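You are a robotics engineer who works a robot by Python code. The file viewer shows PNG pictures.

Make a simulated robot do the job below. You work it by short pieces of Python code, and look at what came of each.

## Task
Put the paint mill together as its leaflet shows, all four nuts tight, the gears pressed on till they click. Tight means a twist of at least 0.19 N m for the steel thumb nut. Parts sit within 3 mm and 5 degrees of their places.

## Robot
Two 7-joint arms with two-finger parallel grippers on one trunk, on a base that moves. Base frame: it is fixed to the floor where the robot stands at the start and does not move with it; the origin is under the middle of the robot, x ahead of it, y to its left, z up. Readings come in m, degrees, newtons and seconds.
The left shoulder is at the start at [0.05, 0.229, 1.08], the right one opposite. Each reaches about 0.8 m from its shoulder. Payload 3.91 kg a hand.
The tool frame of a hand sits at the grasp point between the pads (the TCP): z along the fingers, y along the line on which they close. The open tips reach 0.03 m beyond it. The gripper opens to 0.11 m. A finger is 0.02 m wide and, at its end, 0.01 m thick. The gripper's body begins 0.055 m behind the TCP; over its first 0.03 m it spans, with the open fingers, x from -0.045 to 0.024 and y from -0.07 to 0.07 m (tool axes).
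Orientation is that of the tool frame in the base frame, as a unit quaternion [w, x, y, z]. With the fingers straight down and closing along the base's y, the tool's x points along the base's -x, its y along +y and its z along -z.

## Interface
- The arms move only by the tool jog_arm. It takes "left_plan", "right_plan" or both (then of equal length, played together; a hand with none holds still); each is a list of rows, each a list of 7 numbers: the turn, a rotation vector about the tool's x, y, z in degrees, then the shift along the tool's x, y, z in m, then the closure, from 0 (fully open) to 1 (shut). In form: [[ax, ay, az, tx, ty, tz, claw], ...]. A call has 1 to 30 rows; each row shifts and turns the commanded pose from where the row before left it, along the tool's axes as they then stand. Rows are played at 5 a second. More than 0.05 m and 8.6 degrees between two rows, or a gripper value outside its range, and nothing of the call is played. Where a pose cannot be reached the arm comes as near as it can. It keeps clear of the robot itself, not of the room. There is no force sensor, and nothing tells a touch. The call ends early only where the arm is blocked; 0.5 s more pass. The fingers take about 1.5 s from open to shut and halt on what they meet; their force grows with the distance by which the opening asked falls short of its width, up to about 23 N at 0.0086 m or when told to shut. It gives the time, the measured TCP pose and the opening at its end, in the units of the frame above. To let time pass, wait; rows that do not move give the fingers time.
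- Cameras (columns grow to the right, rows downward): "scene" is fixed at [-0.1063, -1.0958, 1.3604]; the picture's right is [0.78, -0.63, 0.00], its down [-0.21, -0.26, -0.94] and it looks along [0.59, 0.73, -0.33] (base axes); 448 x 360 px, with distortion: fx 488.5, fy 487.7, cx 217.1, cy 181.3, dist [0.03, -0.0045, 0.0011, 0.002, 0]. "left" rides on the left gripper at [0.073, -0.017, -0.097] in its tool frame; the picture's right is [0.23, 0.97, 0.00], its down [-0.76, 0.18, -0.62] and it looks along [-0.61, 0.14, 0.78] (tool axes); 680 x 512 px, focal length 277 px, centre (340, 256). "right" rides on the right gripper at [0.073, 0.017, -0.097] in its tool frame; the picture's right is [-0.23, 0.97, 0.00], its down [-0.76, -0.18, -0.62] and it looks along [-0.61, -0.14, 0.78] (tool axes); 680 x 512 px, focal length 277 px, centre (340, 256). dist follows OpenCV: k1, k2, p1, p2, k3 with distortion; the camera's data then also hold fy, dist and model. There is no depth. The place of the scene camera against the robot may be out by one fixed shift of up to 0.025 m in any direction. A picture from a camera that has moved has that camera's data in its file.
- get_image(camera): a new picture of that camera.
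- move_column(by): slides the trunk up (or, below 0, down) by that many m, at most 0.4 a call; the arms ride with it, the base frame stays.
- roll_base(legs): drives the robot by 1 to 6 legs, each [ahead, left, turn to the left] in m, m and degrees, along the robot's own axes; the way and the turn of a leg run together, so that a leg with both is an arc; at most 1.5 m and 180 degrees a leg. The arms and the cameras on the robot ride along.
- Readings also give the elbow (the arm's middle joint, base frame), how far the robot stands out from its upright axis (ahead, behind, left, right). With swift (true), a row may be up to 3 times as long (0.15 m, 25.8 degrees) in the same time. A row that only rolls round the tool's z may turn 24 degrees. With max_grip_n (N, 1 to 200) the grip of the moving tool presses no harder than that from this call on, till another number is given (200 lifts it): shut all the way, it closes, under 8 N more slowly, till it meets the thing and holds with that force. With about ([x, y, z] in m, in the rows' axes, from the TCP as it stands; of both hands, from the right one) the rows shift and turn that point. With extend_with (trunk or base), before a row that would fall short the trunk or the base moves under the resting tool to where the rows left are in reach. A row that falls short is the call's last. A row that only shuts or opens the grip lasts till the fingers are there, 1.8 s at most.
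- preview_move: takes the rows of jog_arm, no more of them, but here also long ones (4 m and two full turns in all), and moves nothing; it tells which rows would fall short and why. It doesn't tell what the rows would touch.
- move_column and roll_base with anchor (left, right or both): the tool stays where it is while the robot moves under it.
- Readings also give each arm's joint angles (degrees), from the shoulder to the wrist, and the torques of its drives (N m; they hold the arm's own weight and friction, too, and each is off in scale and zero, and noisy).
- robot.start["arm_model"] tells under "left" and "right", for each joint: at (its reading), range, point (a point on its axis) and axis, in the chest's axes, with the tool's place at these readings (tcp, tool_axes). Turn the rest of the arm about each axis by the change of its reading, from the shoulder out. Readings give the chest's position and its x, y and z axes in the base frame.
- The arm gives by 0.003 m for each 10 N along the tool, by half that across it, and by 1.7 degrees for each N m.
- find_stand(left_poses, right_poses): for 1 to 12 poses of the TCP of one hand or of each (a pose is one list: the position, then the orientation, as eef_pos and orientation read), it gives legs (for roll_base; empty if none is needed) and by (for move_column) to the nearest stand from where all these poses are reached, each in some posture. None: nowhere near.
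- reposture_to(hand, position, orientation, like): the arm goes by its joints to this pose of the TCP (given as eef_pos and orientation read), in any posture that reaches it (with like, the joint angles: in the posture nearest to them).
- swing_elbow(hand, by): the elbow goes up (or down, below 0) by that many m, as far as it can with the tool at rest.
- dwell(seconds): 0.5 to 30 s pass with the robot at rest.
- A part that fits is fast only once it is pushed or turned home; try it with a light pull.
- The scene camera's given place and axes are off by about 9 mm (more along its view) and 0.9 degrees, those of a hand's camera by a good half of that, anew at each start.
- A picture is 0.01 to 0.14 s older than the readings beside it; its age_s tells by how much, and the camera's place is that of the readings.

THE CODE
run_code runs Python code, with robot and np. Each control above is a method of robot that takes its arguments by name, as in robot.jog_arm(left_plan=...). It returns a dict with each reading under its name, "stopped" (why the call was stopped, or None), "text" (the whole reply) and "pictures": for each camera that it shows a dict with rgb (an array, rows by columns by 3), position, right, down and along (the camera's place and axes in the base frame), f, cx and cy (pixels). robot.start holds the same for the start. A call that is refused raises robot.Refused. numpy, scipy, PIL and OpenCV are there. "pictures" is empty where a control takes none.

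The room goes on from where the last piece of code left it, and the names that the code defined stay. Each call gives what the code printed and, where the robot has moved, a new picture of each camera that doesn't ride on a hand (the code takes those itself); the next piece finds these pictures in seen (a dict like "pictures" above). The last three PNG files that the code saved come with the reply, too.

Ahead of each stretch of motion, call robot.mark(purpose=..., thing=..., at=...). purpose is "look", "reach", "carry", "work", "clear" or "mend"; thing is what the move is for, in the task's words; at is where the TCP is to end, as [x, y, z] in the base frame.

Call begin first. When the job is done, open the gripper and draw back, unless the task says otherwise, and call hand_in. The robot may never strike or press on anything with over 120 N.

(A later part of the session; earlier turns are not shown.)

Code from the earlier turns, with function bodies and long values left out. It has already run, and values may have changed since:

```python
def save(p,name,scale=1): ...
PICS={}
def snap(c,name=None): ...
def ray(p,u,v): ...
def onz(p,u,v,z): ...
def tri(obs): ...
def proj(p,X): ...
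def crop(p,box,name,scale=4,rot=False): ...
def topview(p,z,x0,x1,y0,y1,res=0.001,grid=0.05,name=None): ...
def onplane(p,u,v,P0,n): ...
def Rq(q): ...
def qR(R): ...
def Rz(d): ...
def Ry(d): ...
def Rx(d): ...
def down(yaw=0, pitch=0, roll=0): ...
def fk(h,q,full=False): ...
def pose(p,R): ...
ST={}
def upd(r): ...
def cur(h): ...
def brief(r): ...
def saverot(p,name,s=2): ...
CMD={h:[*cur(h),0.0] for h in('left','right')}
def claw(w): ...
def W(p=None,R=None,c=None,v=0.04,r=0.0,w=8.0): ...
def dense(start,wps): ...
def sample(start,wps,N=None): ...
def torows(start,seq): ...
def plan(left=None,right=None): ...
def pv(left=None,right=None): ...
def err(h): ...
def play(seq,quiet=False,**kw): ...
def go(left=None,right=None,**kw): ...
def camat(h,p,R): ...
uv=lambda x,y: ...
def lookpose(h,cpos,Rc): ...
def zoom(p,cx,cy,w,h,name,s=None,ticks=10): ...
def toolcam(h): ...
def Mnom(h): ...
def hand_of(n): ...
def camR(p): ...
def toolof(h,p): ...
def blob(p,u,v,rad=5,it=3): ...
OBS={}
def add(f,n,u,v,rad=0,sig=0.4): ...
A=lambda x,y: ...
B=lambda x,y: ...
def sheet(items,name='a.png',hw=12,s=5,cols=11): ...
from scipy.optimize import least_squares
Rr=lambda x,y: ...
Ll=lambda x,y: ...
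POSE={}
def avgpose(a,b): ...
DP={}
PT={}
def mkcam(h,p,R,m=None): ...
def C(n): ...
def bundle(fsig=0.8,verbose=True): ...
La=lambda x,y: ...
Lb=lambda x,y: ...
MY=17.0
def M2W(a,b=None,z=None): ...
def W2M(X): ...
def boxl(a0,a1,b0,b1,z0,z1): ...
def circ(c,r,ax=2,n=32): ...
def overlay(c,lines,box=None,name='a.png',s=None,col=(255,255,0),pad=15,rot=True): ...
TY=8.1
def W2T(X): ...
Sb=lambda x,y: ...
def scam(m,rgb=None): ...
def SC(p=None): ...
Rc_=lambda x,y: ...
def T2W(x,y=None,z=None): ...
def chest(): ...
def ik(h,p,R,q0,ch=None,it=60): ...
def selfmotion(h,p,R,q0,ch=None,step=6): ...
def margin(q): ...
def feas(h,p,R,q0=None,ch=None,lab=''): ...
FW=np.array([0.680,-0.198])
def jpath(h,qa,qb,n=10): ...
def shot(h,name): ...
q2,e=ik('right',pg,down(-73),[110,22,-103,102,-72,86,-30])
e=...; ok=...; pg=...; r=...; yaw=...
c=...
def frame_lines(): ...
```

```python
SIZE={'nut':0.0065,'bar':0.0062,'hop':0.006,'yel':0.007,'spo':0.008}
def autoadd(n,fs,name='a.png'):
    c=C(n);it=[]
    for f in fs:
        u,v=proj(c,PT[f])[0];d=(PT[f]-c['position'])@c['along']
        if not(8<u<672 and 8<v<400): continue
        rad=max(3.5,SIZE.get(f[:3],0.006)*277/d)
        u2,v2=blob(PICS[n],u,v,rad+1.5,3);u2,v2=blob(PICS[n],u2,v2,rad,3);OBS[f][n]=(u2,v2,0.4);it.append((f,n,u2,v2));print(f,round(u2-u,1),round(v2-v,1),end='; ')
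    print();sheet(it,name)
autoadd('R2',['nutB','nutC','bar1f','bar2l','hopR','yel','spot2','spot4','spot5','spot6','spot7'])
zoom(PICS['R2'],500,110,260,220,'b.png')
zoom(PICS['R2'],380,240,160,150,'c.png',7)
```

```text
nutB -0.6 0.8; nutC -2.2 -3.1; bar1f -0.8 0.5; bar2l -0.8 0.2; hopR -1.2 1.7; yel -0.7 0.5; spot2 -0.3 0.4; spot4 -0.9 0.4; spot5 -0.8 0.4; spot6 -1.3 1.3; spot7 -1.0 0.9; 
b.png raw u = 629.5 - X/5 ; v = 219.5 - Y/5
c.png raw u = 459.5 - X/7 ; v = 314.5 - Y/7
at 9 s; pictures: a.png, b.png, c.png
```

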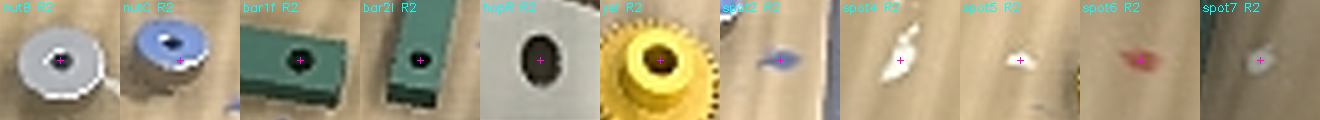

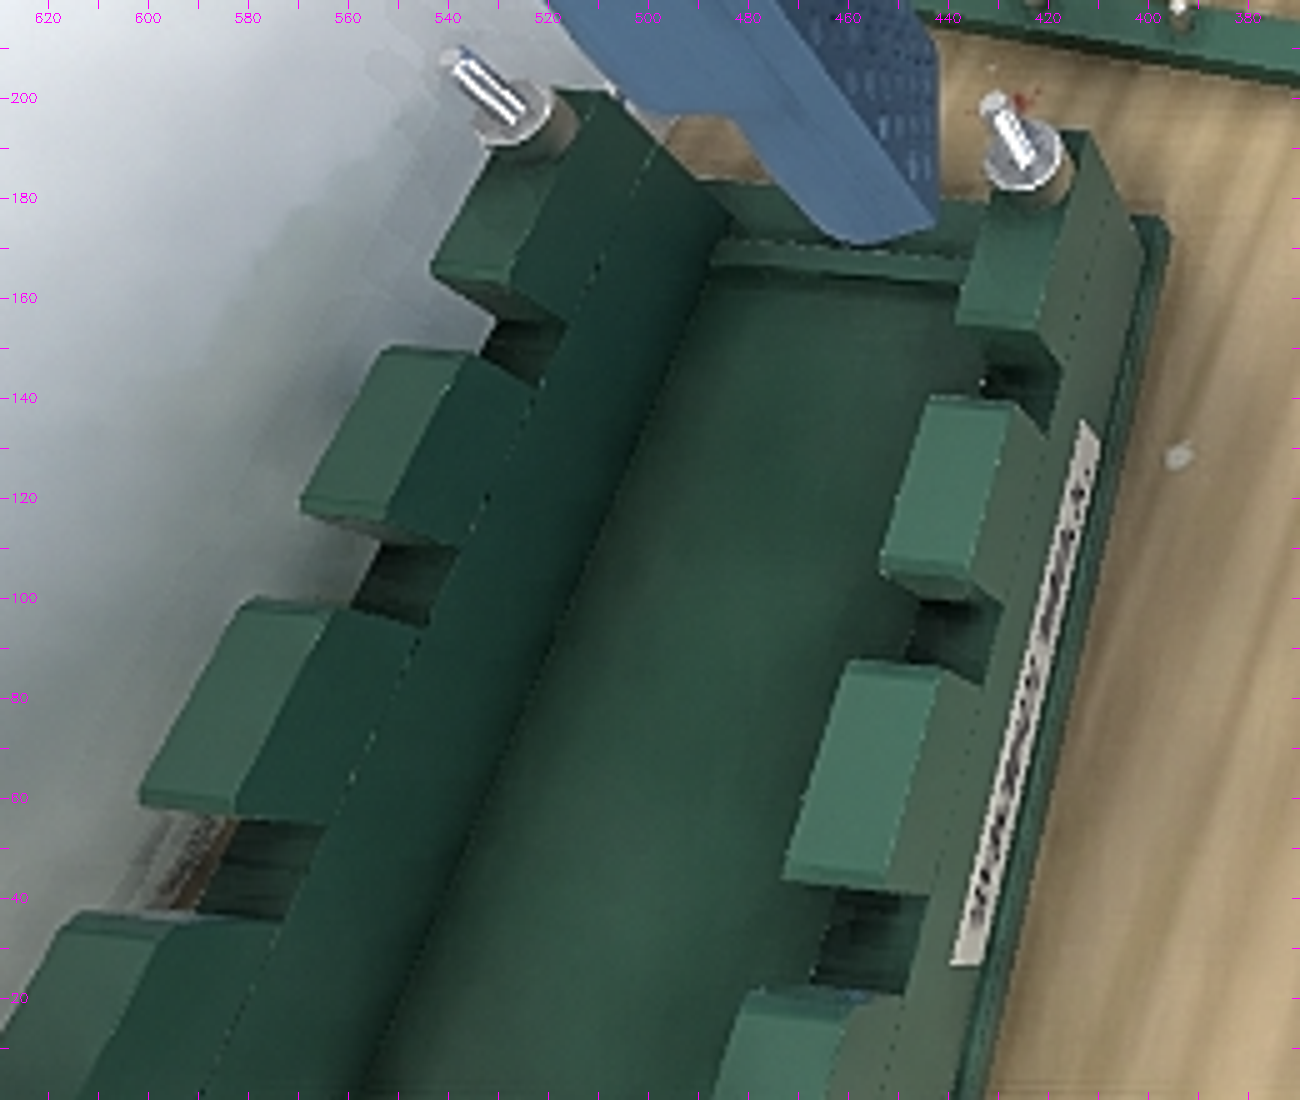

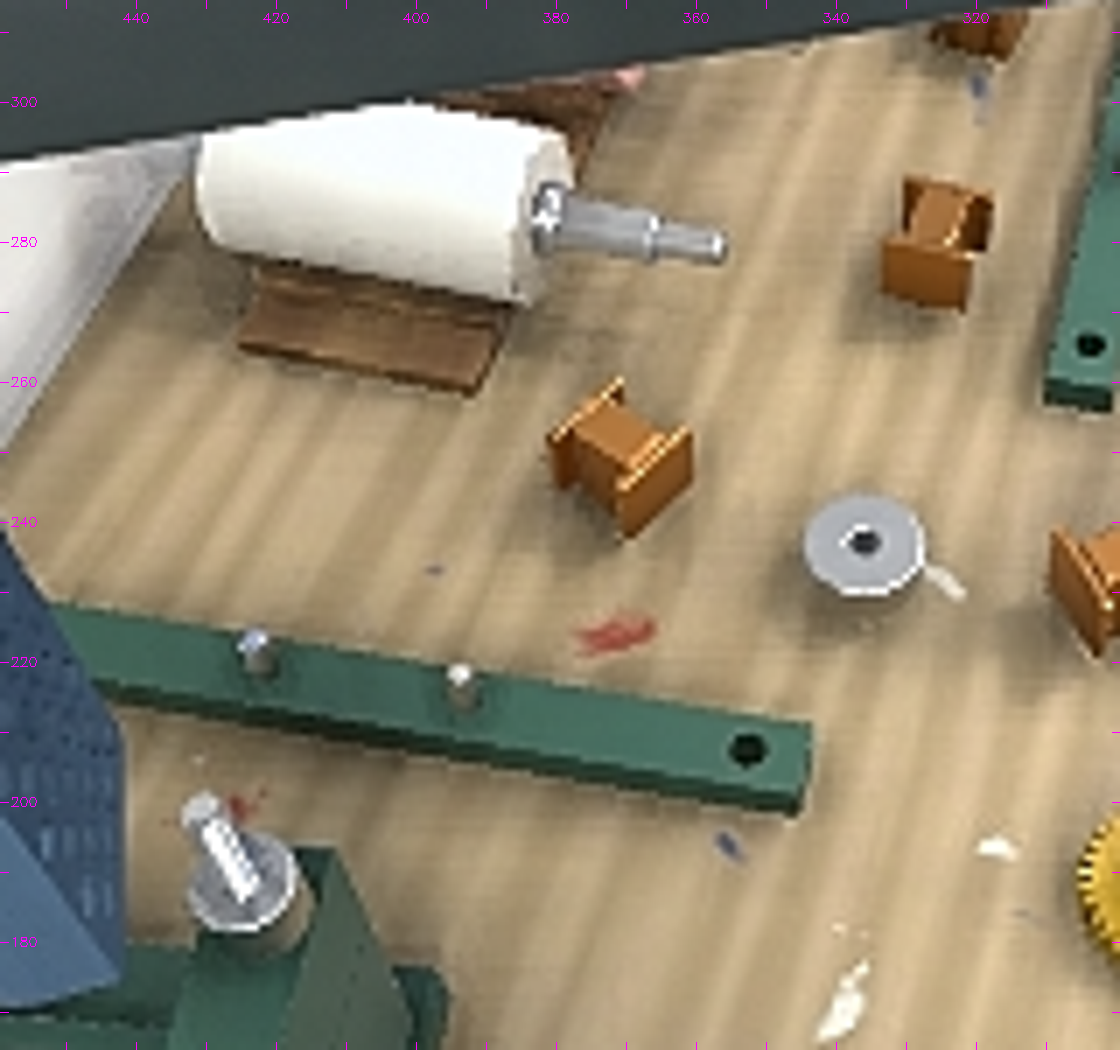

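```python
u,v,_=OBS['nutC']['R2'];OBS['nutC']['R2']=(*blob(PICS['R2'],u+1.6,v+3.4,3.2),0.5)
R2b=lambda x,y:(629.5-x/5,219.5-y/5)
add('sFR','R2',*R2b(992,103),0,0.6);add('cFR','R2',*R2b(1023,155),0,0.6)
add('sRR','R2',*R2b(453,58),0,0.6);add('sRR','R1',*Rr(918,115),0,0.7);add('cRR','R2',*R2b(512,112),0,0.6);add('cRR','R1',*Rr(942,175),0,0.7)
# slot floor corners on the front face
add('f1l','R1',*Rr(470,750),0,0.6);add('f1l','L1',*Ll(402,655),0,0.9);add('f1l','R2',*R2b(905,994),0,0.6)
add('f1r','R1',*Rr(526,731),0,0.6);add('f1r','R2',*R2b(929,895),0,0.6)
add('f2l','R1',*Rr(662,692),0,0.6);add('f2l','L1',*Ll(597,682),0,0.9);add('f2l','R2',*R2b(981,684),0,0.6)
add('f2r','R1',*Rr(710,668),0,0.6);add('f2r','L1',*Ll(655,682),0,0.9);add('f2r','R2',*R2b(1003,603),0,0.6)
add('w2lb','R2',*R2b(849,663),0,0.7);add('w2lf','R2',*R2b(938,668),0,0.7);add('w2rb','R2',*R2b(881,570),0,0.7);add('w1lb','R2',*R2b(750,993),0,0.7);add('w1lf','R2',*R2b(850,1003),0,0.7)
ZT=bundle()
for f in PT:
    if f[0] in 'scwf' and not f.startswith('spot'): print(f,W2M(PT[f]))
for f in['nutA','nutB','nutC','nutD','bar1f','bar1r','bar2l','hopL','hopR','yel']: print(f,PT[f])
```

```text
left finger res [[0.2, -0.6], [0.7, 1.3], [0.2, -0.6], [-0.6, 0.9]]
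right finger res [[-0.0, -0.3], [0.6, 0.8], [-0.7, -0.5], [-0.5, 0.4]]
big [('g6', 'L1', array([0.1, 1.7]))]
rms 0.4551925214782584 table z 0.7968058622638594 0.0009632512438872148
left [2.8 1.8 4.7] [ 0.15  0.18 -0.12] sd [0.4 0.4 0.5] [0.12 0.1  0.09]
right [-1.1  3.1 -0.2] [-0.15 -0.04  0.01] sd [0.4 0.4 0.5] [0.12 0.1  0.09]
{'L0': [0.1, -0.1, 0.0], 'L1': [-0.1, -0.2, 0.2], 'L2': [-0.2, -0.2, -0.4], 'R0': [-0.2, 0.1, 0.0], 'R1': [0.0, 0.0, -0.1], 'R2': [0.5, 0.3, 0.2]}
sFL [-0.0524  0.0785  0.1178]
sRL [0.0525 0.0783 0.1158]
sFR [-0.0532 -0.0783  0.118 ]
cFL [-0.0529  0.0784  0.0959]
cRL [0.0497 0.0776 0.0967]
cFR [-0.0528 -0.0793  0.0941]
w1lb [-0.045   0.0488  0.0839]
w2lb [-0.045   0.007   0.0843]
w2rb [-0.0455 -0.0069  0.0847]
w1lf [-0.0607  0.0487  0.0859]
w2lf [-0.0615  0.0072  0.0872]
sRR [ 0.0503 -0.0791  0.1176]
cRR [ 0.0502 -0.0786  0.0962]
f1l [-0.0606  0.0481  0.0601]
f1r [-0.0608  0.0357  0.0612]
f2l [-0.0615  0.0061  0.0623]
f2r [-0.0623 -0.006   0.0662]
nutA [0.5367 0.1796 0.8105]
nutB [ 0.6818 -0.2812  0.8109]
nutC [ 0.6311 -0.4594  0.8104]
nutD [ 0.6338 -0.52    0.8106]
bar1f [ 0.6859 -0.2292  0.8074]
bar1r [ 0.8393 -0.1988  0.8066]
bar2l [ 0.6546 -0.3549  0.8065]
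hopL [0.5595 0.0465 0.8021]
hopR [ 0.5741 -0.0565  0.801 ]
yel [ 0.6    -0.2341  0.8167]
at 9 s; pictures: none, as the robot has not moved
```

```python
MO=M2W(-0.001,-0.0003,0);MO0=MO.copy();MY0=MY
def pvl(h,wps,start=None):
    "preview with long rows"
    st=start or CMD[h];seq=[];p,R,c=st
    for w in wps:
        p=p if w['p'] is None else np.array(w['p']);R=R if w['R'] is None else w['R'];c=c if w['c'] is None else w['c'];seq.append((p,R,c))
    r=robot.preview_move(**{h+'_plan':torows(st,seq)});print(h,r['text']);return r
La=lambda x,y:(639.5-x/8,209.5-y/8)
cs=np.array([onz(C('L1'),*La(*a),0.817) for a in[(88,512),(460,108),(1066,290),(765,755)]]);print(W2T(cs))
tl=(cs[0]+cs[1])/2;tr=(cs[2]+cs[3])/2
gw=M2W(-0.052,-0.026,0.07)
pvl('right',[W(gw+[0,0,0.09],down(-73)),W(gw),W(T2W(FW[0]-0.052,FW[1]-0.026,ZT+0.07),down(TY-90))])
pvl('left',[W([tl[0],tl[1],0.93],down(TY)),W([tl[0],tl[1],0.833]),W([tl[0],tl[1],0.95]),W(T2W(FW[0],FW[1]+0.073,0.96)),W(T2W(FW[0],FW[1]+0.073,0.85))])
pvl('left',[W([tr[0],tr[1],0.93],down(TY)),W([tr[0],tr[1],0.833]),W([tr[0],tr[1],0.95]),W(T2W(FW[0],FW[1]-0.073,0.96)),W(T2W(FW[0],FW[1]-0.073,0.85))]);
```

```text
[[0.5332 0.3857 0.817 ]
 [0.6169 0.3841 0.817 ]
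 [0.6173 0.2405 0.817 ]
 [0.5327 0.2383 0.817 ]]
right every row is in reach
left every row is in reach
left left hand would fall short: row 4, 5 (row 4: the arm would meet the other arm; short by 0.133 m and 0.0 degrees; no clear posture reaches the last pose from here; it does with the base -0.071 m ahead and -0.071 to the left; with extend_with the robot looks for a place from which the rows are in reach)
at 9 s; pictures: scene
```

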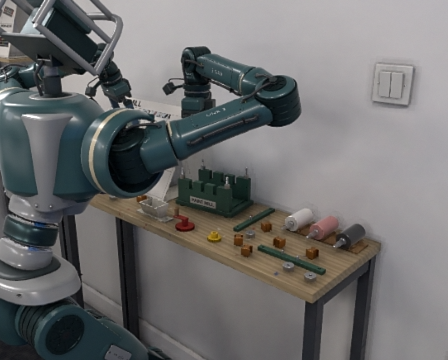

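```python
robot.mark(purpose='reach',thing='paint mill frame',at=gw.tolist())
CMD['left'][0]=POSE['L2'][0].copy()
go(right=[W(gw+[0,0,0.085],down(MY-90),claw(0.04),r=0.04),W(gw,v=0.03)],left=[W([tl[0],tl[1],0.92],down(TY),claw(0.03))])
c=shot('right','R3');saverot(c,'a.png');c=shot('left','L3');saverot(c,'b.png')
```

```text
left t 11.1 n 9 pos [0.5191, 0.4602, 0.9191] err mm [ 4.  -1.9 -0.9] deg [ 0.3  0.1 -0.1] w 0.03 q [98.3, 93.1, -92.8, 111.4, -88.7, 95.5, -164.1] tq [4.19, -3.17, 6.79, 0.77, 0.0, 0.07, -0.06]
right t 11.1 n 9 pos [0.7068, -0.0933, 0.8662] err mm [-0.9 -1.1 -0.5] deg [0.1 0.2 0.1] w 0.0399 q [95.1, 34.6, -101.0, 106.7, -88.2, 81.1, -25.1] tq [13.57, 0.53, 6.16, 0.31, 0.0, -0.05, -0.05]
at 11 s; pictures: scene, a.png, b.png
```

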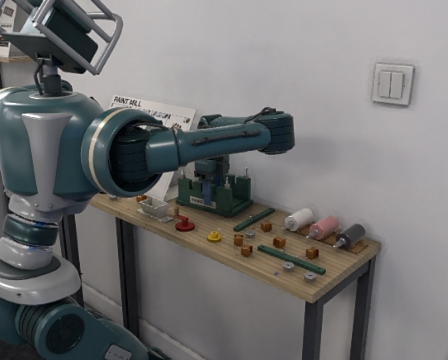

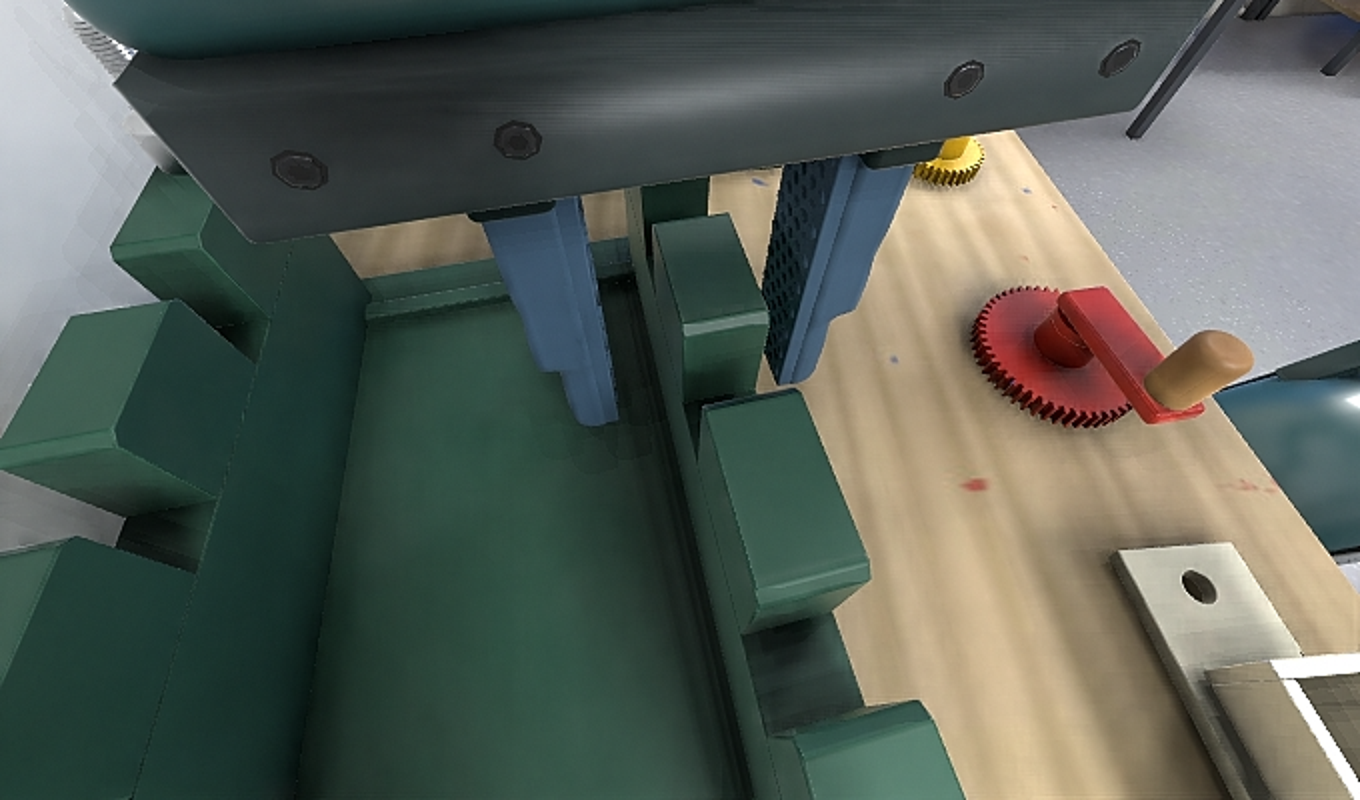

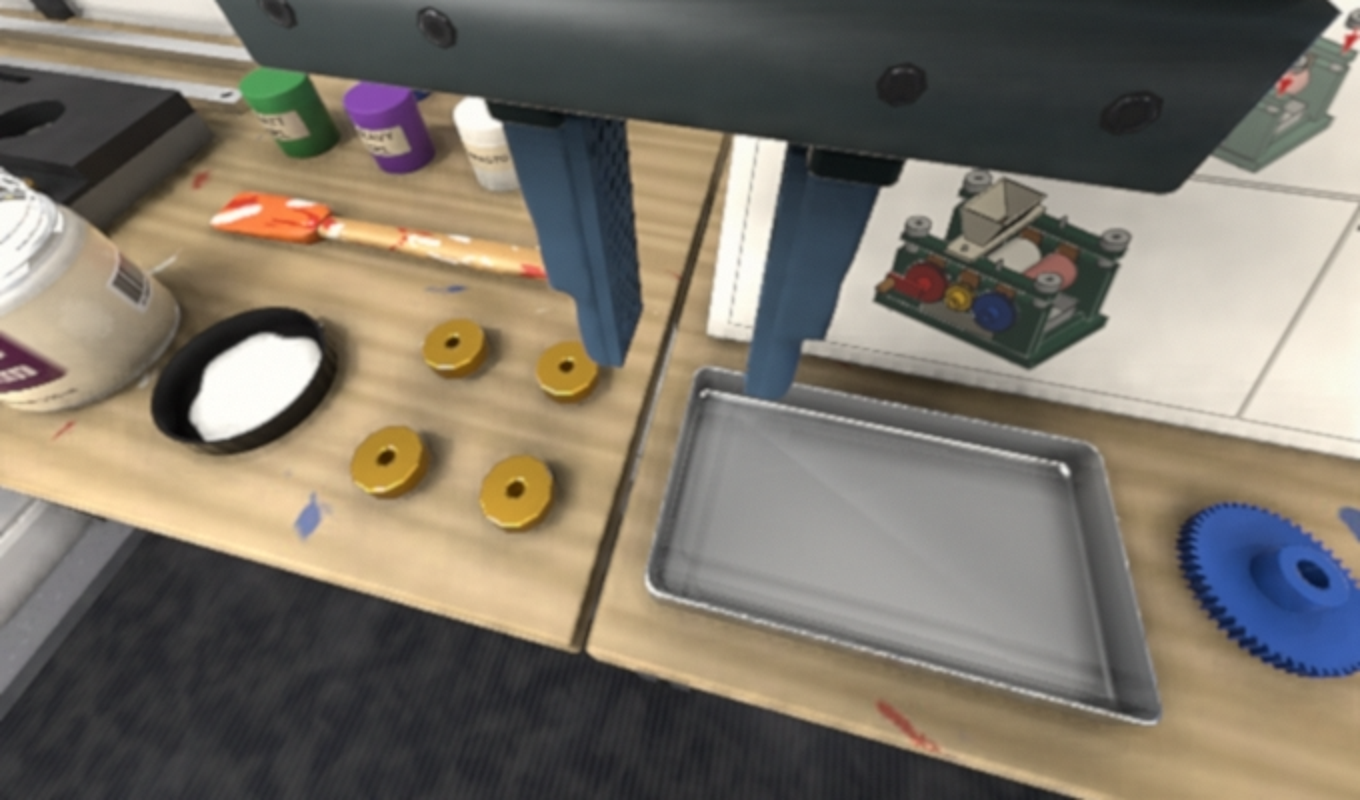

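```python
print(toolof('left',PICS['L3'])[0],CMD['left'][0],toolof('right',PICS['R3'])[0],CMD['right'][0])
print(robot.get_image(camera='left').keys())
def grip(h,c,quiet=False,**kw):
    return play({h:[(CMD[h][0],CMD[h][1],c)]},quiet,**kw)
robot.mark(purpose='work',thing='paint mill frame',at=T2W(FW[0]-0.052,FW[1]-0.026,ZT+0.07).tolist())
grip('right',1.0)
ge=T2W(FW[0]-0.052,FW[1]-0.026,ZT+0.07);d=(ge-gw);print(d)
print(cur('left')[0])
go(right=[W(gw+d*0.008/np.linalg.norm(d),down(MY-90-1),v=0.004)])
c=shot('right','R4');saverot(c,'a.png')
```

```text
[0.5174 0.4612 0.9196] [0.5151 0.4621 0.92  ] [ 0.7058 -0.0918  0.8657] [ 0.7077 -0.0922  0.8667]
dict_keys(['stopped', 'text', 'taken', 'pictures'])
right t 11.8 n 1 pos [0.7064, -0.0931, 0.8659] err mm [-1.3 -0.9 -0.8] deg [ 0.1 -0.1 -0.2] w 0.0162 q [95.1, 34.6, -101.0, 106.9, -88.2, 81.1, -24.7] tq [13.87, 0.38, 6.31, -0.14, -0.45, -0.35, -0.2]
[-0.0544 -0.041   0.0001]
[0.5193 0.4599 0.9195]
right t 12.8 n 3 pos [0.7064, -0.0931, 0.8659] err mm [ 5.1  4.  -0.8] deg [ 0.1 -0.1  0.8] w 0.0162 q [95.2, 34.9, -100.9, 107.4, -88.4, 81.1, -24.4] tq [10.52, 0.89, 3.8, 3.34, 2.04, 2.03, 0.15]
at 13 s; pictures: scene, a.png
```

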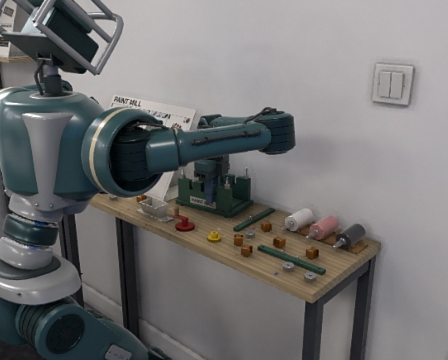

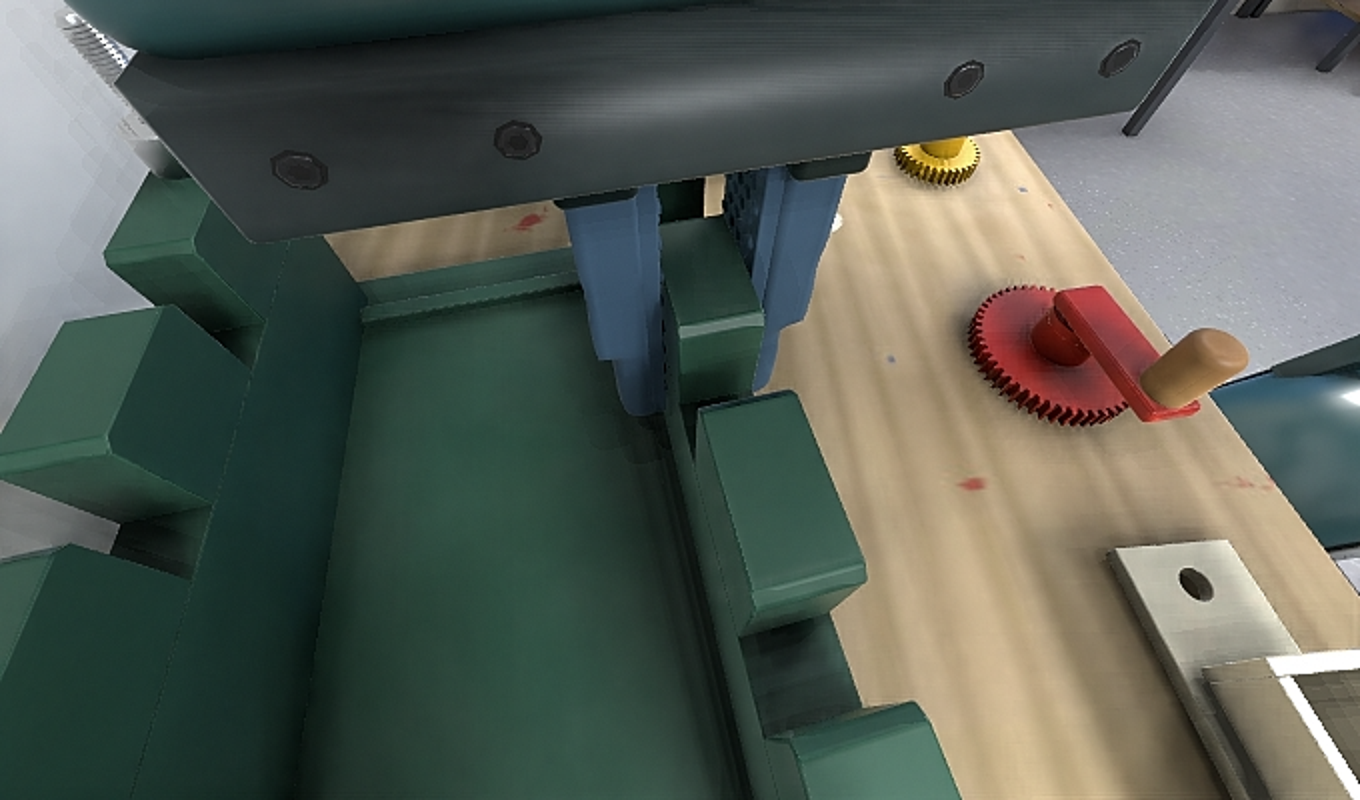

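```python
def wrench(h,q,dt):
    cp,cR=chest();pp,RR,pts,ax=fk(h,q,True)
    J=np.vstack([np.cross(ax,pp-pts).T,ax.T])
    Wt=np.diag([1/0.4,1/0.4,1/0.3,1/0.3,1/0.1,1/0.1,1/0.05])
    A_=np.vstack([Wt@J.T,np.diag([0,0,0,3,3,3.])[3:]]);b=np.concatenate([Wt@np.array(dt),np.zeros(3)])
    w=np.linalg.lstsq(A_,b,rcond=None)[0];return cR@w[:3],cR@w[3:]
t0=np.array([13.7,0.45,6.2,0.2,-0.05,-0.1,-0.05])
print(wrench('right',ST['right_joint angles'],np.array(ST['right_joint torques'])-t0))
print(wrench('right',ST['right_joint angles'],np.array([13.87, 0.38, 6.31, -0.14, -0.45, -0.35, -0.2])-t0))
print(toolof('right',PICS['R4'])[0],toolof('right',PICS['R3'])[0])
cp,cR=chest()
for q in([95.1, 34.6, -101.0, 106.9, -88.2, 81.1, -24.7],[95.2, 34.9, -100.9, 107.4, -88.4, 81.1, -24.4]): print(cp+cR@fk('right',q)[0])
zoom(PICS['R1'],490,150,200,70,'a.png',7)
```

```text
(array([-12.0146,  -7.8521,   0.7495]), array([-0.2917,  0.0703, -0.1944]))
(array([ 1.7901,  0.8309, -0.8759]), array([ 0.0357, -0.0651,  0.1475]))
[ 0.7065 -0.0948  0.8656] [ 0.7058 -0.0918  0.8657]
[ 0.7082 -0.093   0.8648]
[ 0.7074 -0.0939  0.866 ]
a.png raw u = 589.5 - X/7 ; v = 184.5 - Y/7
at 13 s; pictures: a.png
```

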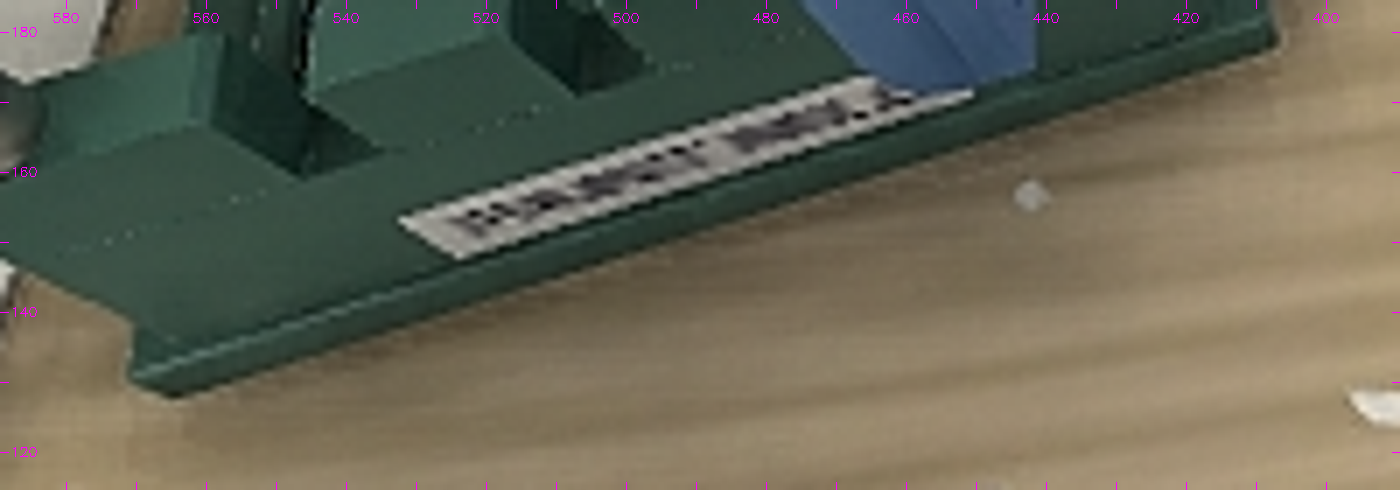

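```python
go(right=[W(gw+d*0.015/np.linalg.norm(d)+[0,0,0.003],down(MY-90-2),v=0.004)])
print(wrench('right',ST['right_joint angles'],np.array(ST['right_joint torques'])-t0))
c=shot('right','R5');saverot(c,'a.png');print(toolof('right',PICS['R5'])[0])
```

```text
right t 13.6 n 2 pos [0.7044, -0.0959, 0.8673] err mm [ 8.7  5.4 -2.5] deg [ 0.3 -0.   0.5] w 0.0161 q [95.4, 35.6, -100.8, 108.5, -88.4, 81.1, -22.6] tq [12.1, 2.83, 4.05, 5.59, 3.02, 3.37, 0.14]
(array([-19.8131, -16.5845,   8.6884]), array([ 0.0965, -0.241 , -0.1811]))
[ 0.7035 -0.0945  0.8662]
at 14 s; pictures: scene, a.png
```

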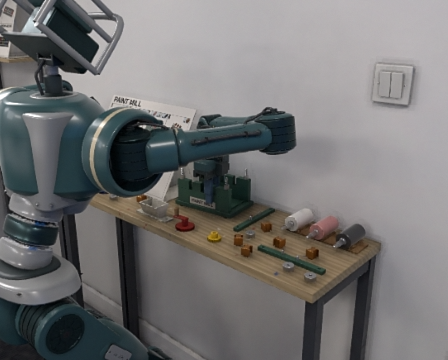

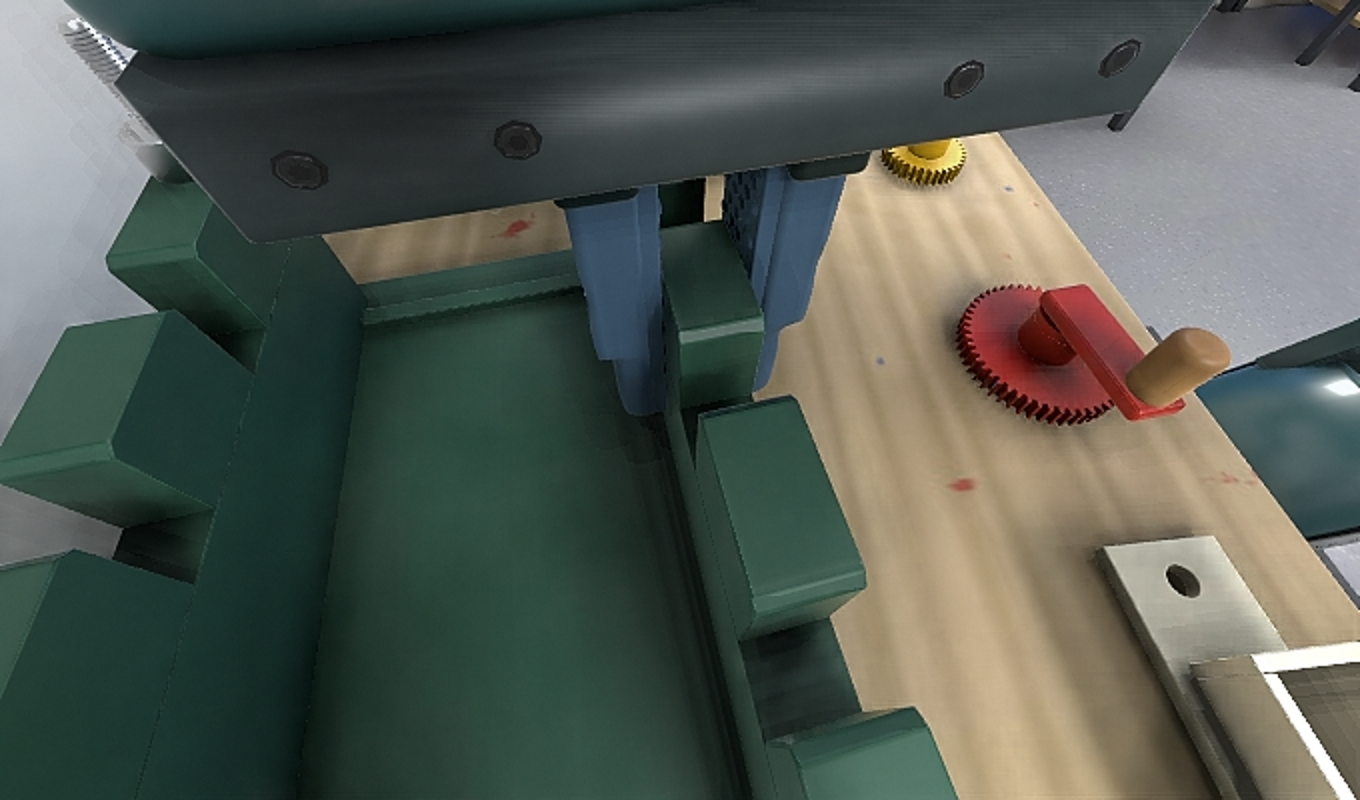

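```python
u_=d/np.linalg.norm(d)
go(right=[W(ge+u_*0.008+[0,0,0.003],down(TY-90-1),v=0.009)])
print(wrench('right',ST['right_joint angles'],np.array(ST['right_joint torques'])-t0))
c=shot('right','R6');saverot(c,'a.png');print(toolof('right',PICS['R6'])[0],ge)
MO=T2W(FW[0],FW[1],ZT);MY=TY
overlay(c,[M2W(l) for l in frame_lines() if ((M2W(l)-c['position'])@c['along']).min()>0.02],(250,0,680,400),'b.png')
overlay(SC(),[M2W(l) for l in frame_lines()],None,'c.png',12,rot=False)
```

```text
right t 15.6 n 8 pos [0.6563, -0.1341, 0.8705] err mm [9.4 4.  0.7] deg [ 0.7 -0.1 -1. ] w 0.0166 q [98.1, 44.4, -102.6, 122.3, -88.9, 80.4, -8.4] tq [7.56, 0.84, 1.21, 6.93, 2.92, 2.58, -0.37]
(array([-19.8574, -12.5548,  -4.1755]), array([-0.1093, -0.5315,  0.3187]))
[ 0.6558 -0.1343  0.8709] [ 0.6533 -0.1333  0.8668]
b.png raw u = 679.5 - X/2 ; v = 399.5 - Y/2
c.png raw u = 266.5 - X/12 ; v = 242.5 - Y/12
at 16 s; pictures: scene, a.png, b.png, c.png
```

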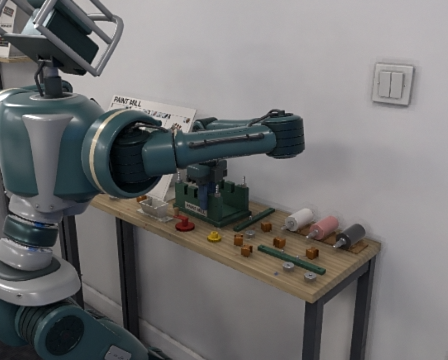

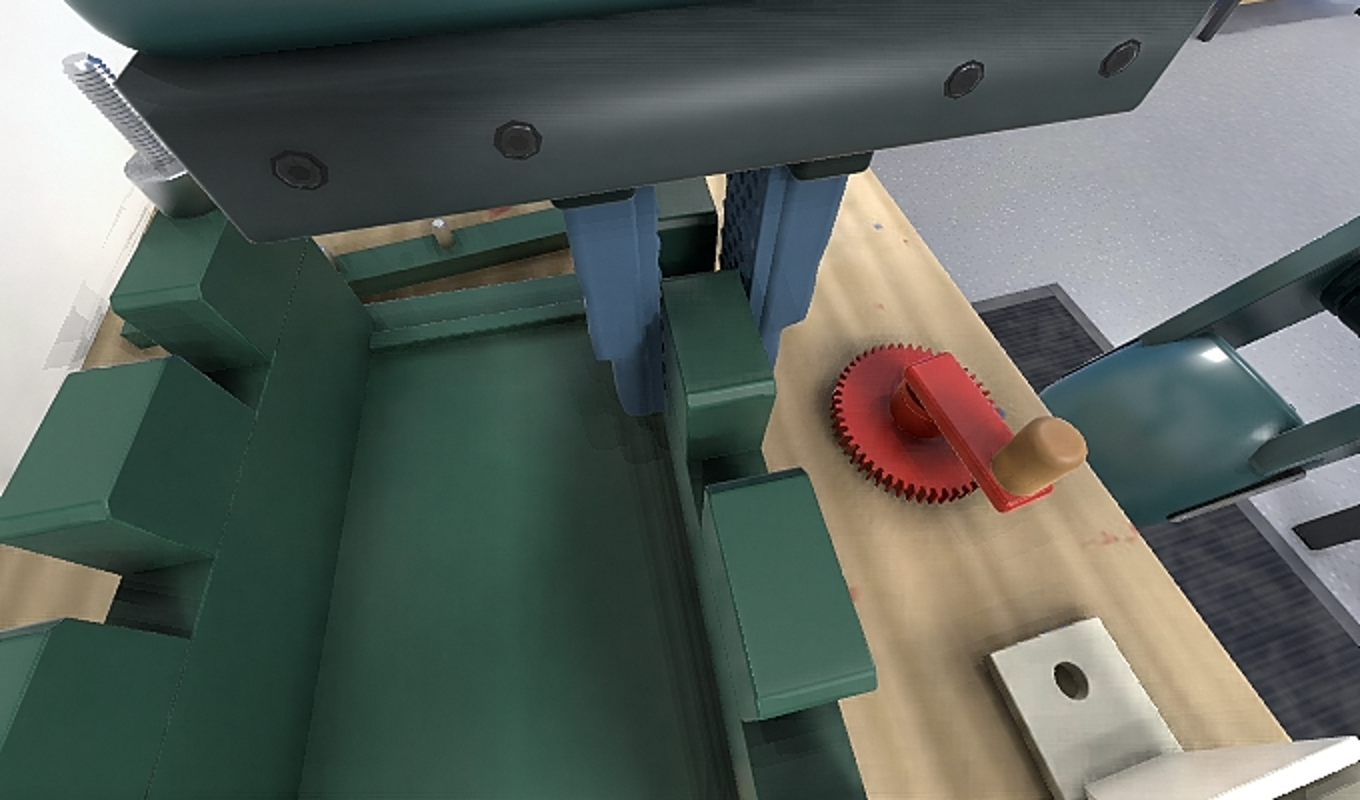

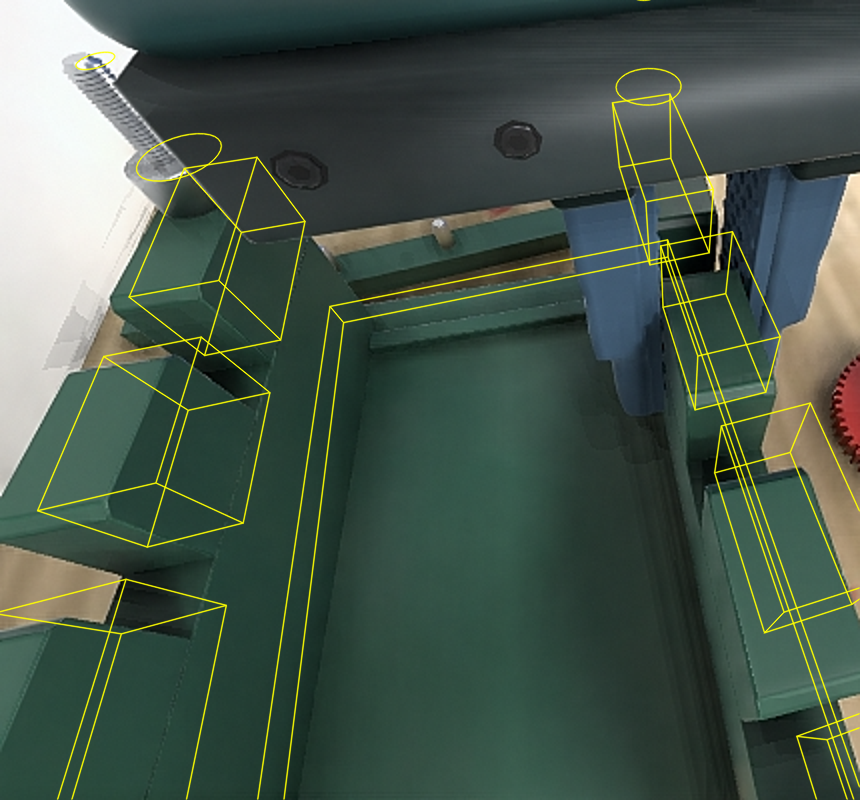

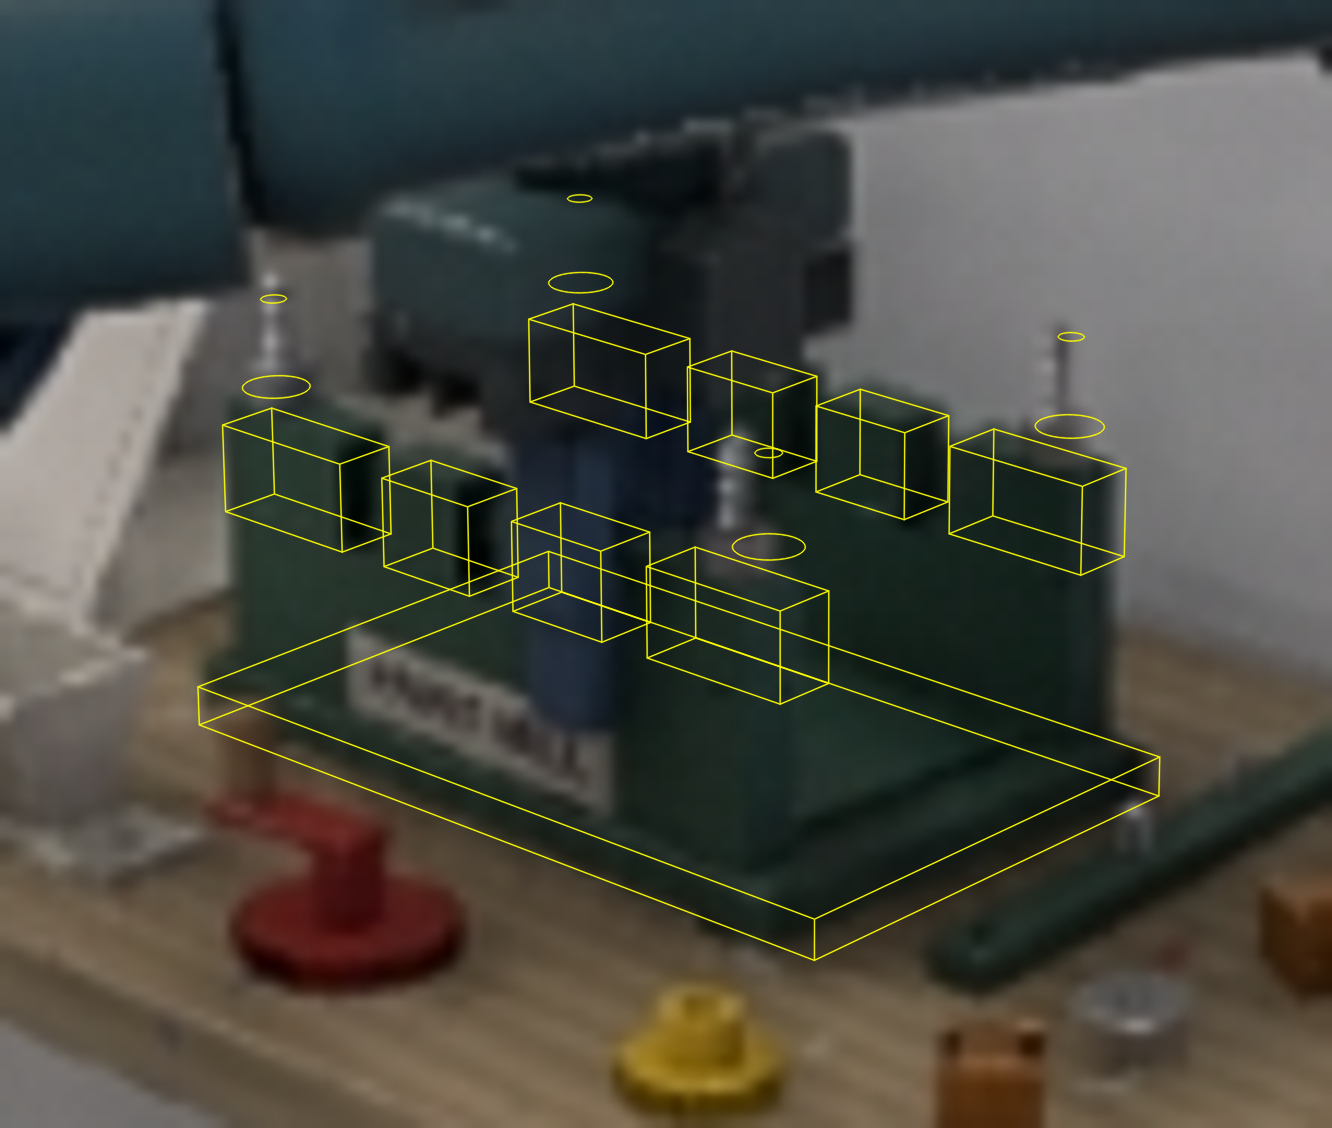

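```python
add('br1','L3',*A(515,489),7);add('br3','L3',*A(566,367),5.5);add('br4','L3',*A(452,343),5.5);add('br2','L3',*A(386,457),7);add('br2','L1',*A(29,445),4)
add('blue','L3',*A(1313,575),11)
add('g2b','L3',*A(1240,415),0,0.7);add('g2b','L1',*A(440,445),0,0.8)
add('g5','L3',*A(1352,203),0,0.7)
add('spot8','L3',*A(309,519),12,0.6);add('spot8','L0',*B(1203,476),5,0.6)
sheet([(f,n,*o[:2]) for f in['br1','br2','br3','br4','blue','g2b','g5','spot8'] for n,o in OBS[f].items()],'b.png')
ZT=bundle()
print(PT['blue'],PT['br1'])
zoom(PICS['L3'],230,125,280,200,'a.png',5)
```

```text
left finger res [[0.1, -0.6], [0.7, 1.2], [0.2, -0.6], [-0.6, 0.9]]
right finger res [[0.0, -0.3], [0.7, 0.8], [-0.7, -0.5], [-0.5, 0.4]]
big [('br1', 'L0', array([-0.2,  1. ])), ('g5', 'L0', array([-0.3, -1.8])), ('g6', 'L1', array([0.1, 1.9]))]
rms 0.4944104605235253 table z 0.7968018048650986 0.0008969737260435247
left [2.7 2.  4.6] [ 0.17  0.15 -0.13] sd [0.4 0.4 0.5] [0.11 0.09 0.08]
right [-1.2  3.2 -0.3] [-0.14 -0.07  0.01] sd [0.4 0.4 0.5] [0.12 0.1  0.08]
{'L0': [0.1, -0.1, -0.0], 'L1': [-0.0, -0.3, 0.0], 'L2': [-0.4, 0.3, -0.5], 'L3': [0.2, -0.2, 0.2], 'R0': [-0.3, 0.1, 0.1], 'R1': [-0.0, -0.0, -0.1], 'R2': [0.5, 0.2, 0.2]}
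[0.5533 0.2632 0.8174] [0.4865 0.516  0.8091]
a.png raw u = 369.5 - X/5 ; v = 224.5 - Y/5
at 16 s; pictures: b.png, a.png
```

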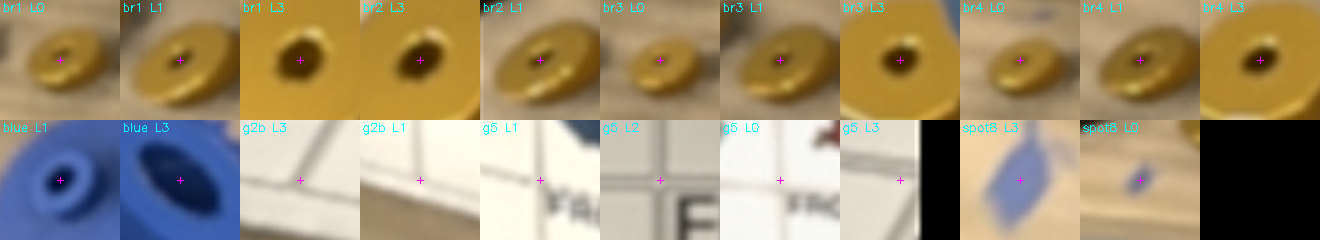

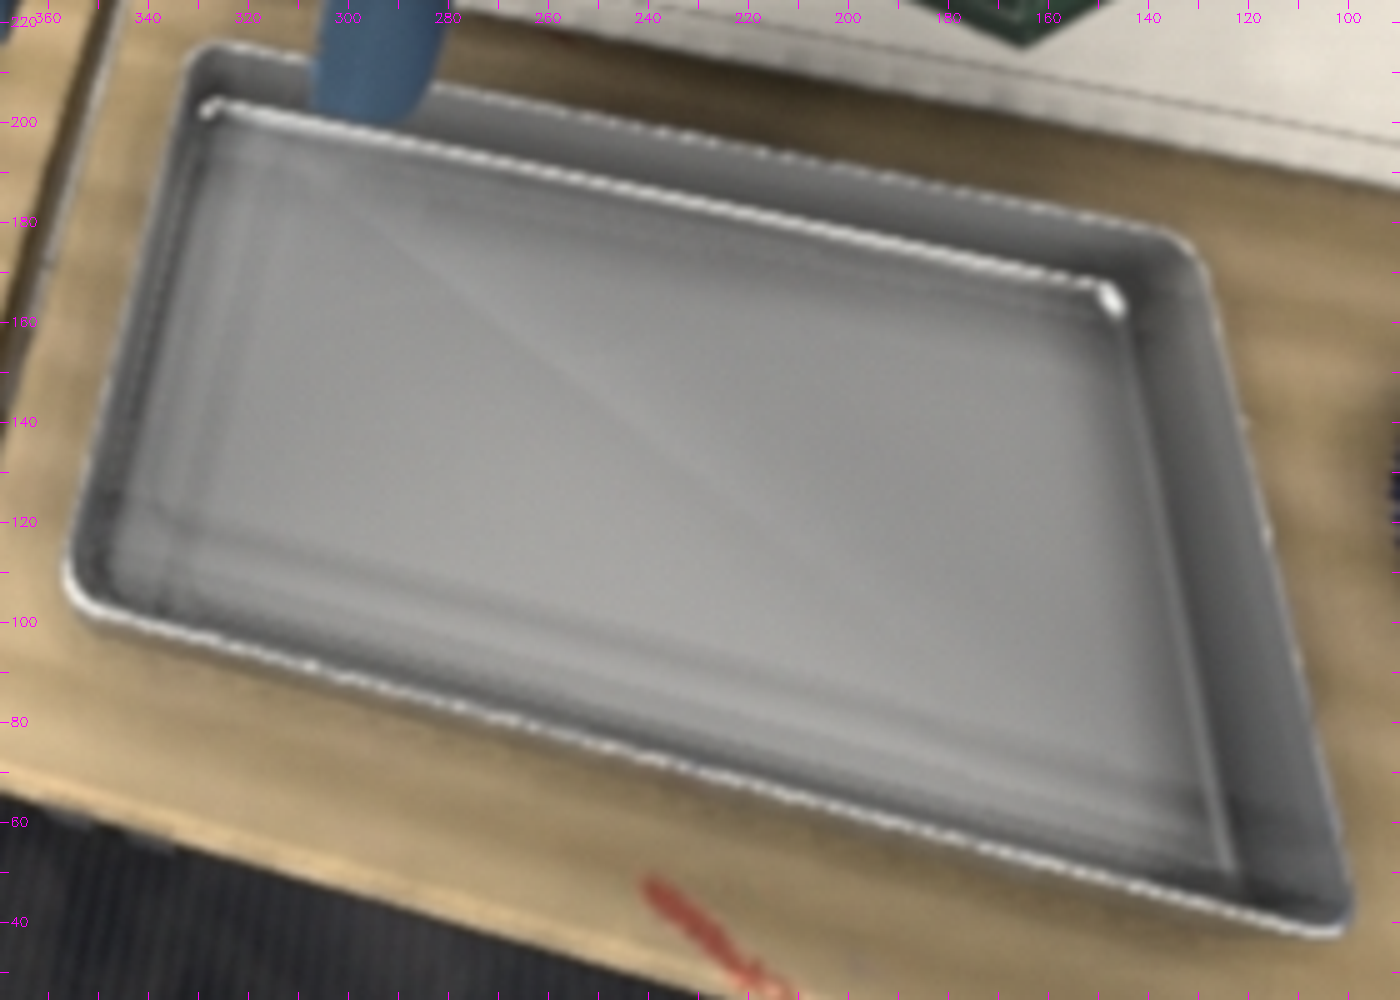

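```python
del OBS['g5']['L3'],OBS['g2b'],OBS['br1']['L0'],OBS['br3']['L0'],OBS['br4']['L0']
ZT=bundle(verbose=False)
L3a=lambda x,y:(369.5-x/5,224.5-y/5)
# rim points by side: (picture,u,v,side) side 0 front,1 left,2 back,3 right
La=lambda x,y:(639.5-x/8,209.5-y/8);Lb=lambda x,y:(554.5-x/10,284.5-y/10)
E=[('L3',*L3a(x,y),s) for x,y,s in[(150,621,0),(600,744,0),(1000,852,0),(1280,928,0),(82,480,1),(130,280,1),(175,100,1),(260,52,2),(700,134,2),(1100,217,2),(1222,330,3),(1268,540,3),(1335,830,3)]]
E+=[('L1',*La(x,y),s) for x,y,s in[(170,540,0),(460,644,0),(700,730,0),(540,135,2),(760,203,2),(1000,278,2),(190,390,1),(350,220,1)]]
E+=[('L0',*Lb(x,y),s) for x,y,s in[(205,456,0),(590,485,0),(840,504,0),(515,124,2),(660,134,2)]]
def res(x):
    out=[]
    for n,u,v,s in E:
        X=(onz(C(n),u,v,x[3])-[x[0],x[1],0])@Rz(x[2]);out.append([X[0]+x[4]/2,X[1]-x[5]/2,X[0]-x[4]/2,X[1]+x[5]/2][s]*(2 if n=='L3' else 1))
    return np.array(out)*1000
s=least_squares(res,[0.525,0.39,8,0.817,0.084,0.146],x_scale=[.001,.001,1,.001,.001,.001]);TRAY=s.x;print(TRAY,s.fun.round(1))
print(cur('left'),POSE['L3'][0]+DP['L3'][:3],CMD['left'][0])
```

```text
[0.5245 0.3914 8.0287 0.816  0.0836 0.1501] [ 0.4 -0.1 -0.3 -0.5 -0.3  0.3  0.4 -1.2  1.2  0.3 -0.9  0.2  0.7  0.1  0.  -0.  -0.  -0.1 -0.4  0.3 -0.9 -0.   0.3  0.5 -0.1 -0. ]
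(array([0.5188, 0.4623, 0.9181]), array([[-0.9905, -0.1376, -0.0023],
       [-0.1376,  0.9905,  0.0039],
       [ 0.0017,  0.0041, -1.    ]])) [0.5184 0.4606 0.9193] [0.5151 0.4621 0.92  ]
at 16 s; pictures: none, as the robot has not moved
```

```python
def best(h):
    p=robot.get_image(camera=h)['pictures'][h];return avgpose(toolof(h,p),cur(h))
def sync(h,pose_=None):
    p,R=pose_ or best(h);CMD[h]=[p,R,CMD[h][2]]
def F(h,t0): return wrench(h,ST[h+'_joint angles'],np.array(ST[h+'_joint torques'])-np.array(t0))
CMD['left'][0]=POSE['L3'][0].copy();CMD['left'][1]=POSE['L3'][1].copy()
pr=np.array([0.6563,-0.1341,0.869]);Rr_=down(MY0-90-11)
tg=np.array([TRAY[0],TRAY[1],ZT+0.037])+Rz(TRAY[2])@[-0.006,TRAY[5]/2,0]
robot.mark(purpose='clear',thing='paint mill frame',at=T2W(0.66,-0.40,1.03).tolist())
go(right=[W(pr,Rr_),W(c=claw(0.04))],quiet=True)
robot.mark(purpose='reach',thing='tray',at=tg.tolist())
go(right=[W(pr+[0,0,0.13],r=0.05),W(T2W(0.66,-0.40,1.03),down(TY,10),claw(0.06))],left=[W(tg,down(TRAY[2]),claw(0.02),v=0.02)])
c=shot('left','L4');saverot(c,'a.png');c=shot('right','R7');saverot(c,'b.png')
```

```text
left t 20.3 n 16 pos [0.5071, 0.4646, 0.8351] err mm [-1.  -0.3  1.4] deg [ 0.  -0.2  0.1] w 0.021 q [89.3, 94.9, -99.5, 111.7, -93.7, 80.3, -165.2] tq [3.9, -0.37, 6.68, 1.05, 0.15, -0.03, -0.07]
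right t 20.3 n 16 pos [0.7101, -0.3034, 1.0315] err mm [ 0.3 -0.4  1.5] deg [-0.  -0.1 -0. ] w 0.0601 q [108.6, 72.3, -83.5, 117.6, -81.2, 101.9, -131.3] tq [8.88, -2.23, 5.54, -0.89, -0.22, -0.11, 0.01]
at 20 s; pictures: scene, a.png, b.png
```

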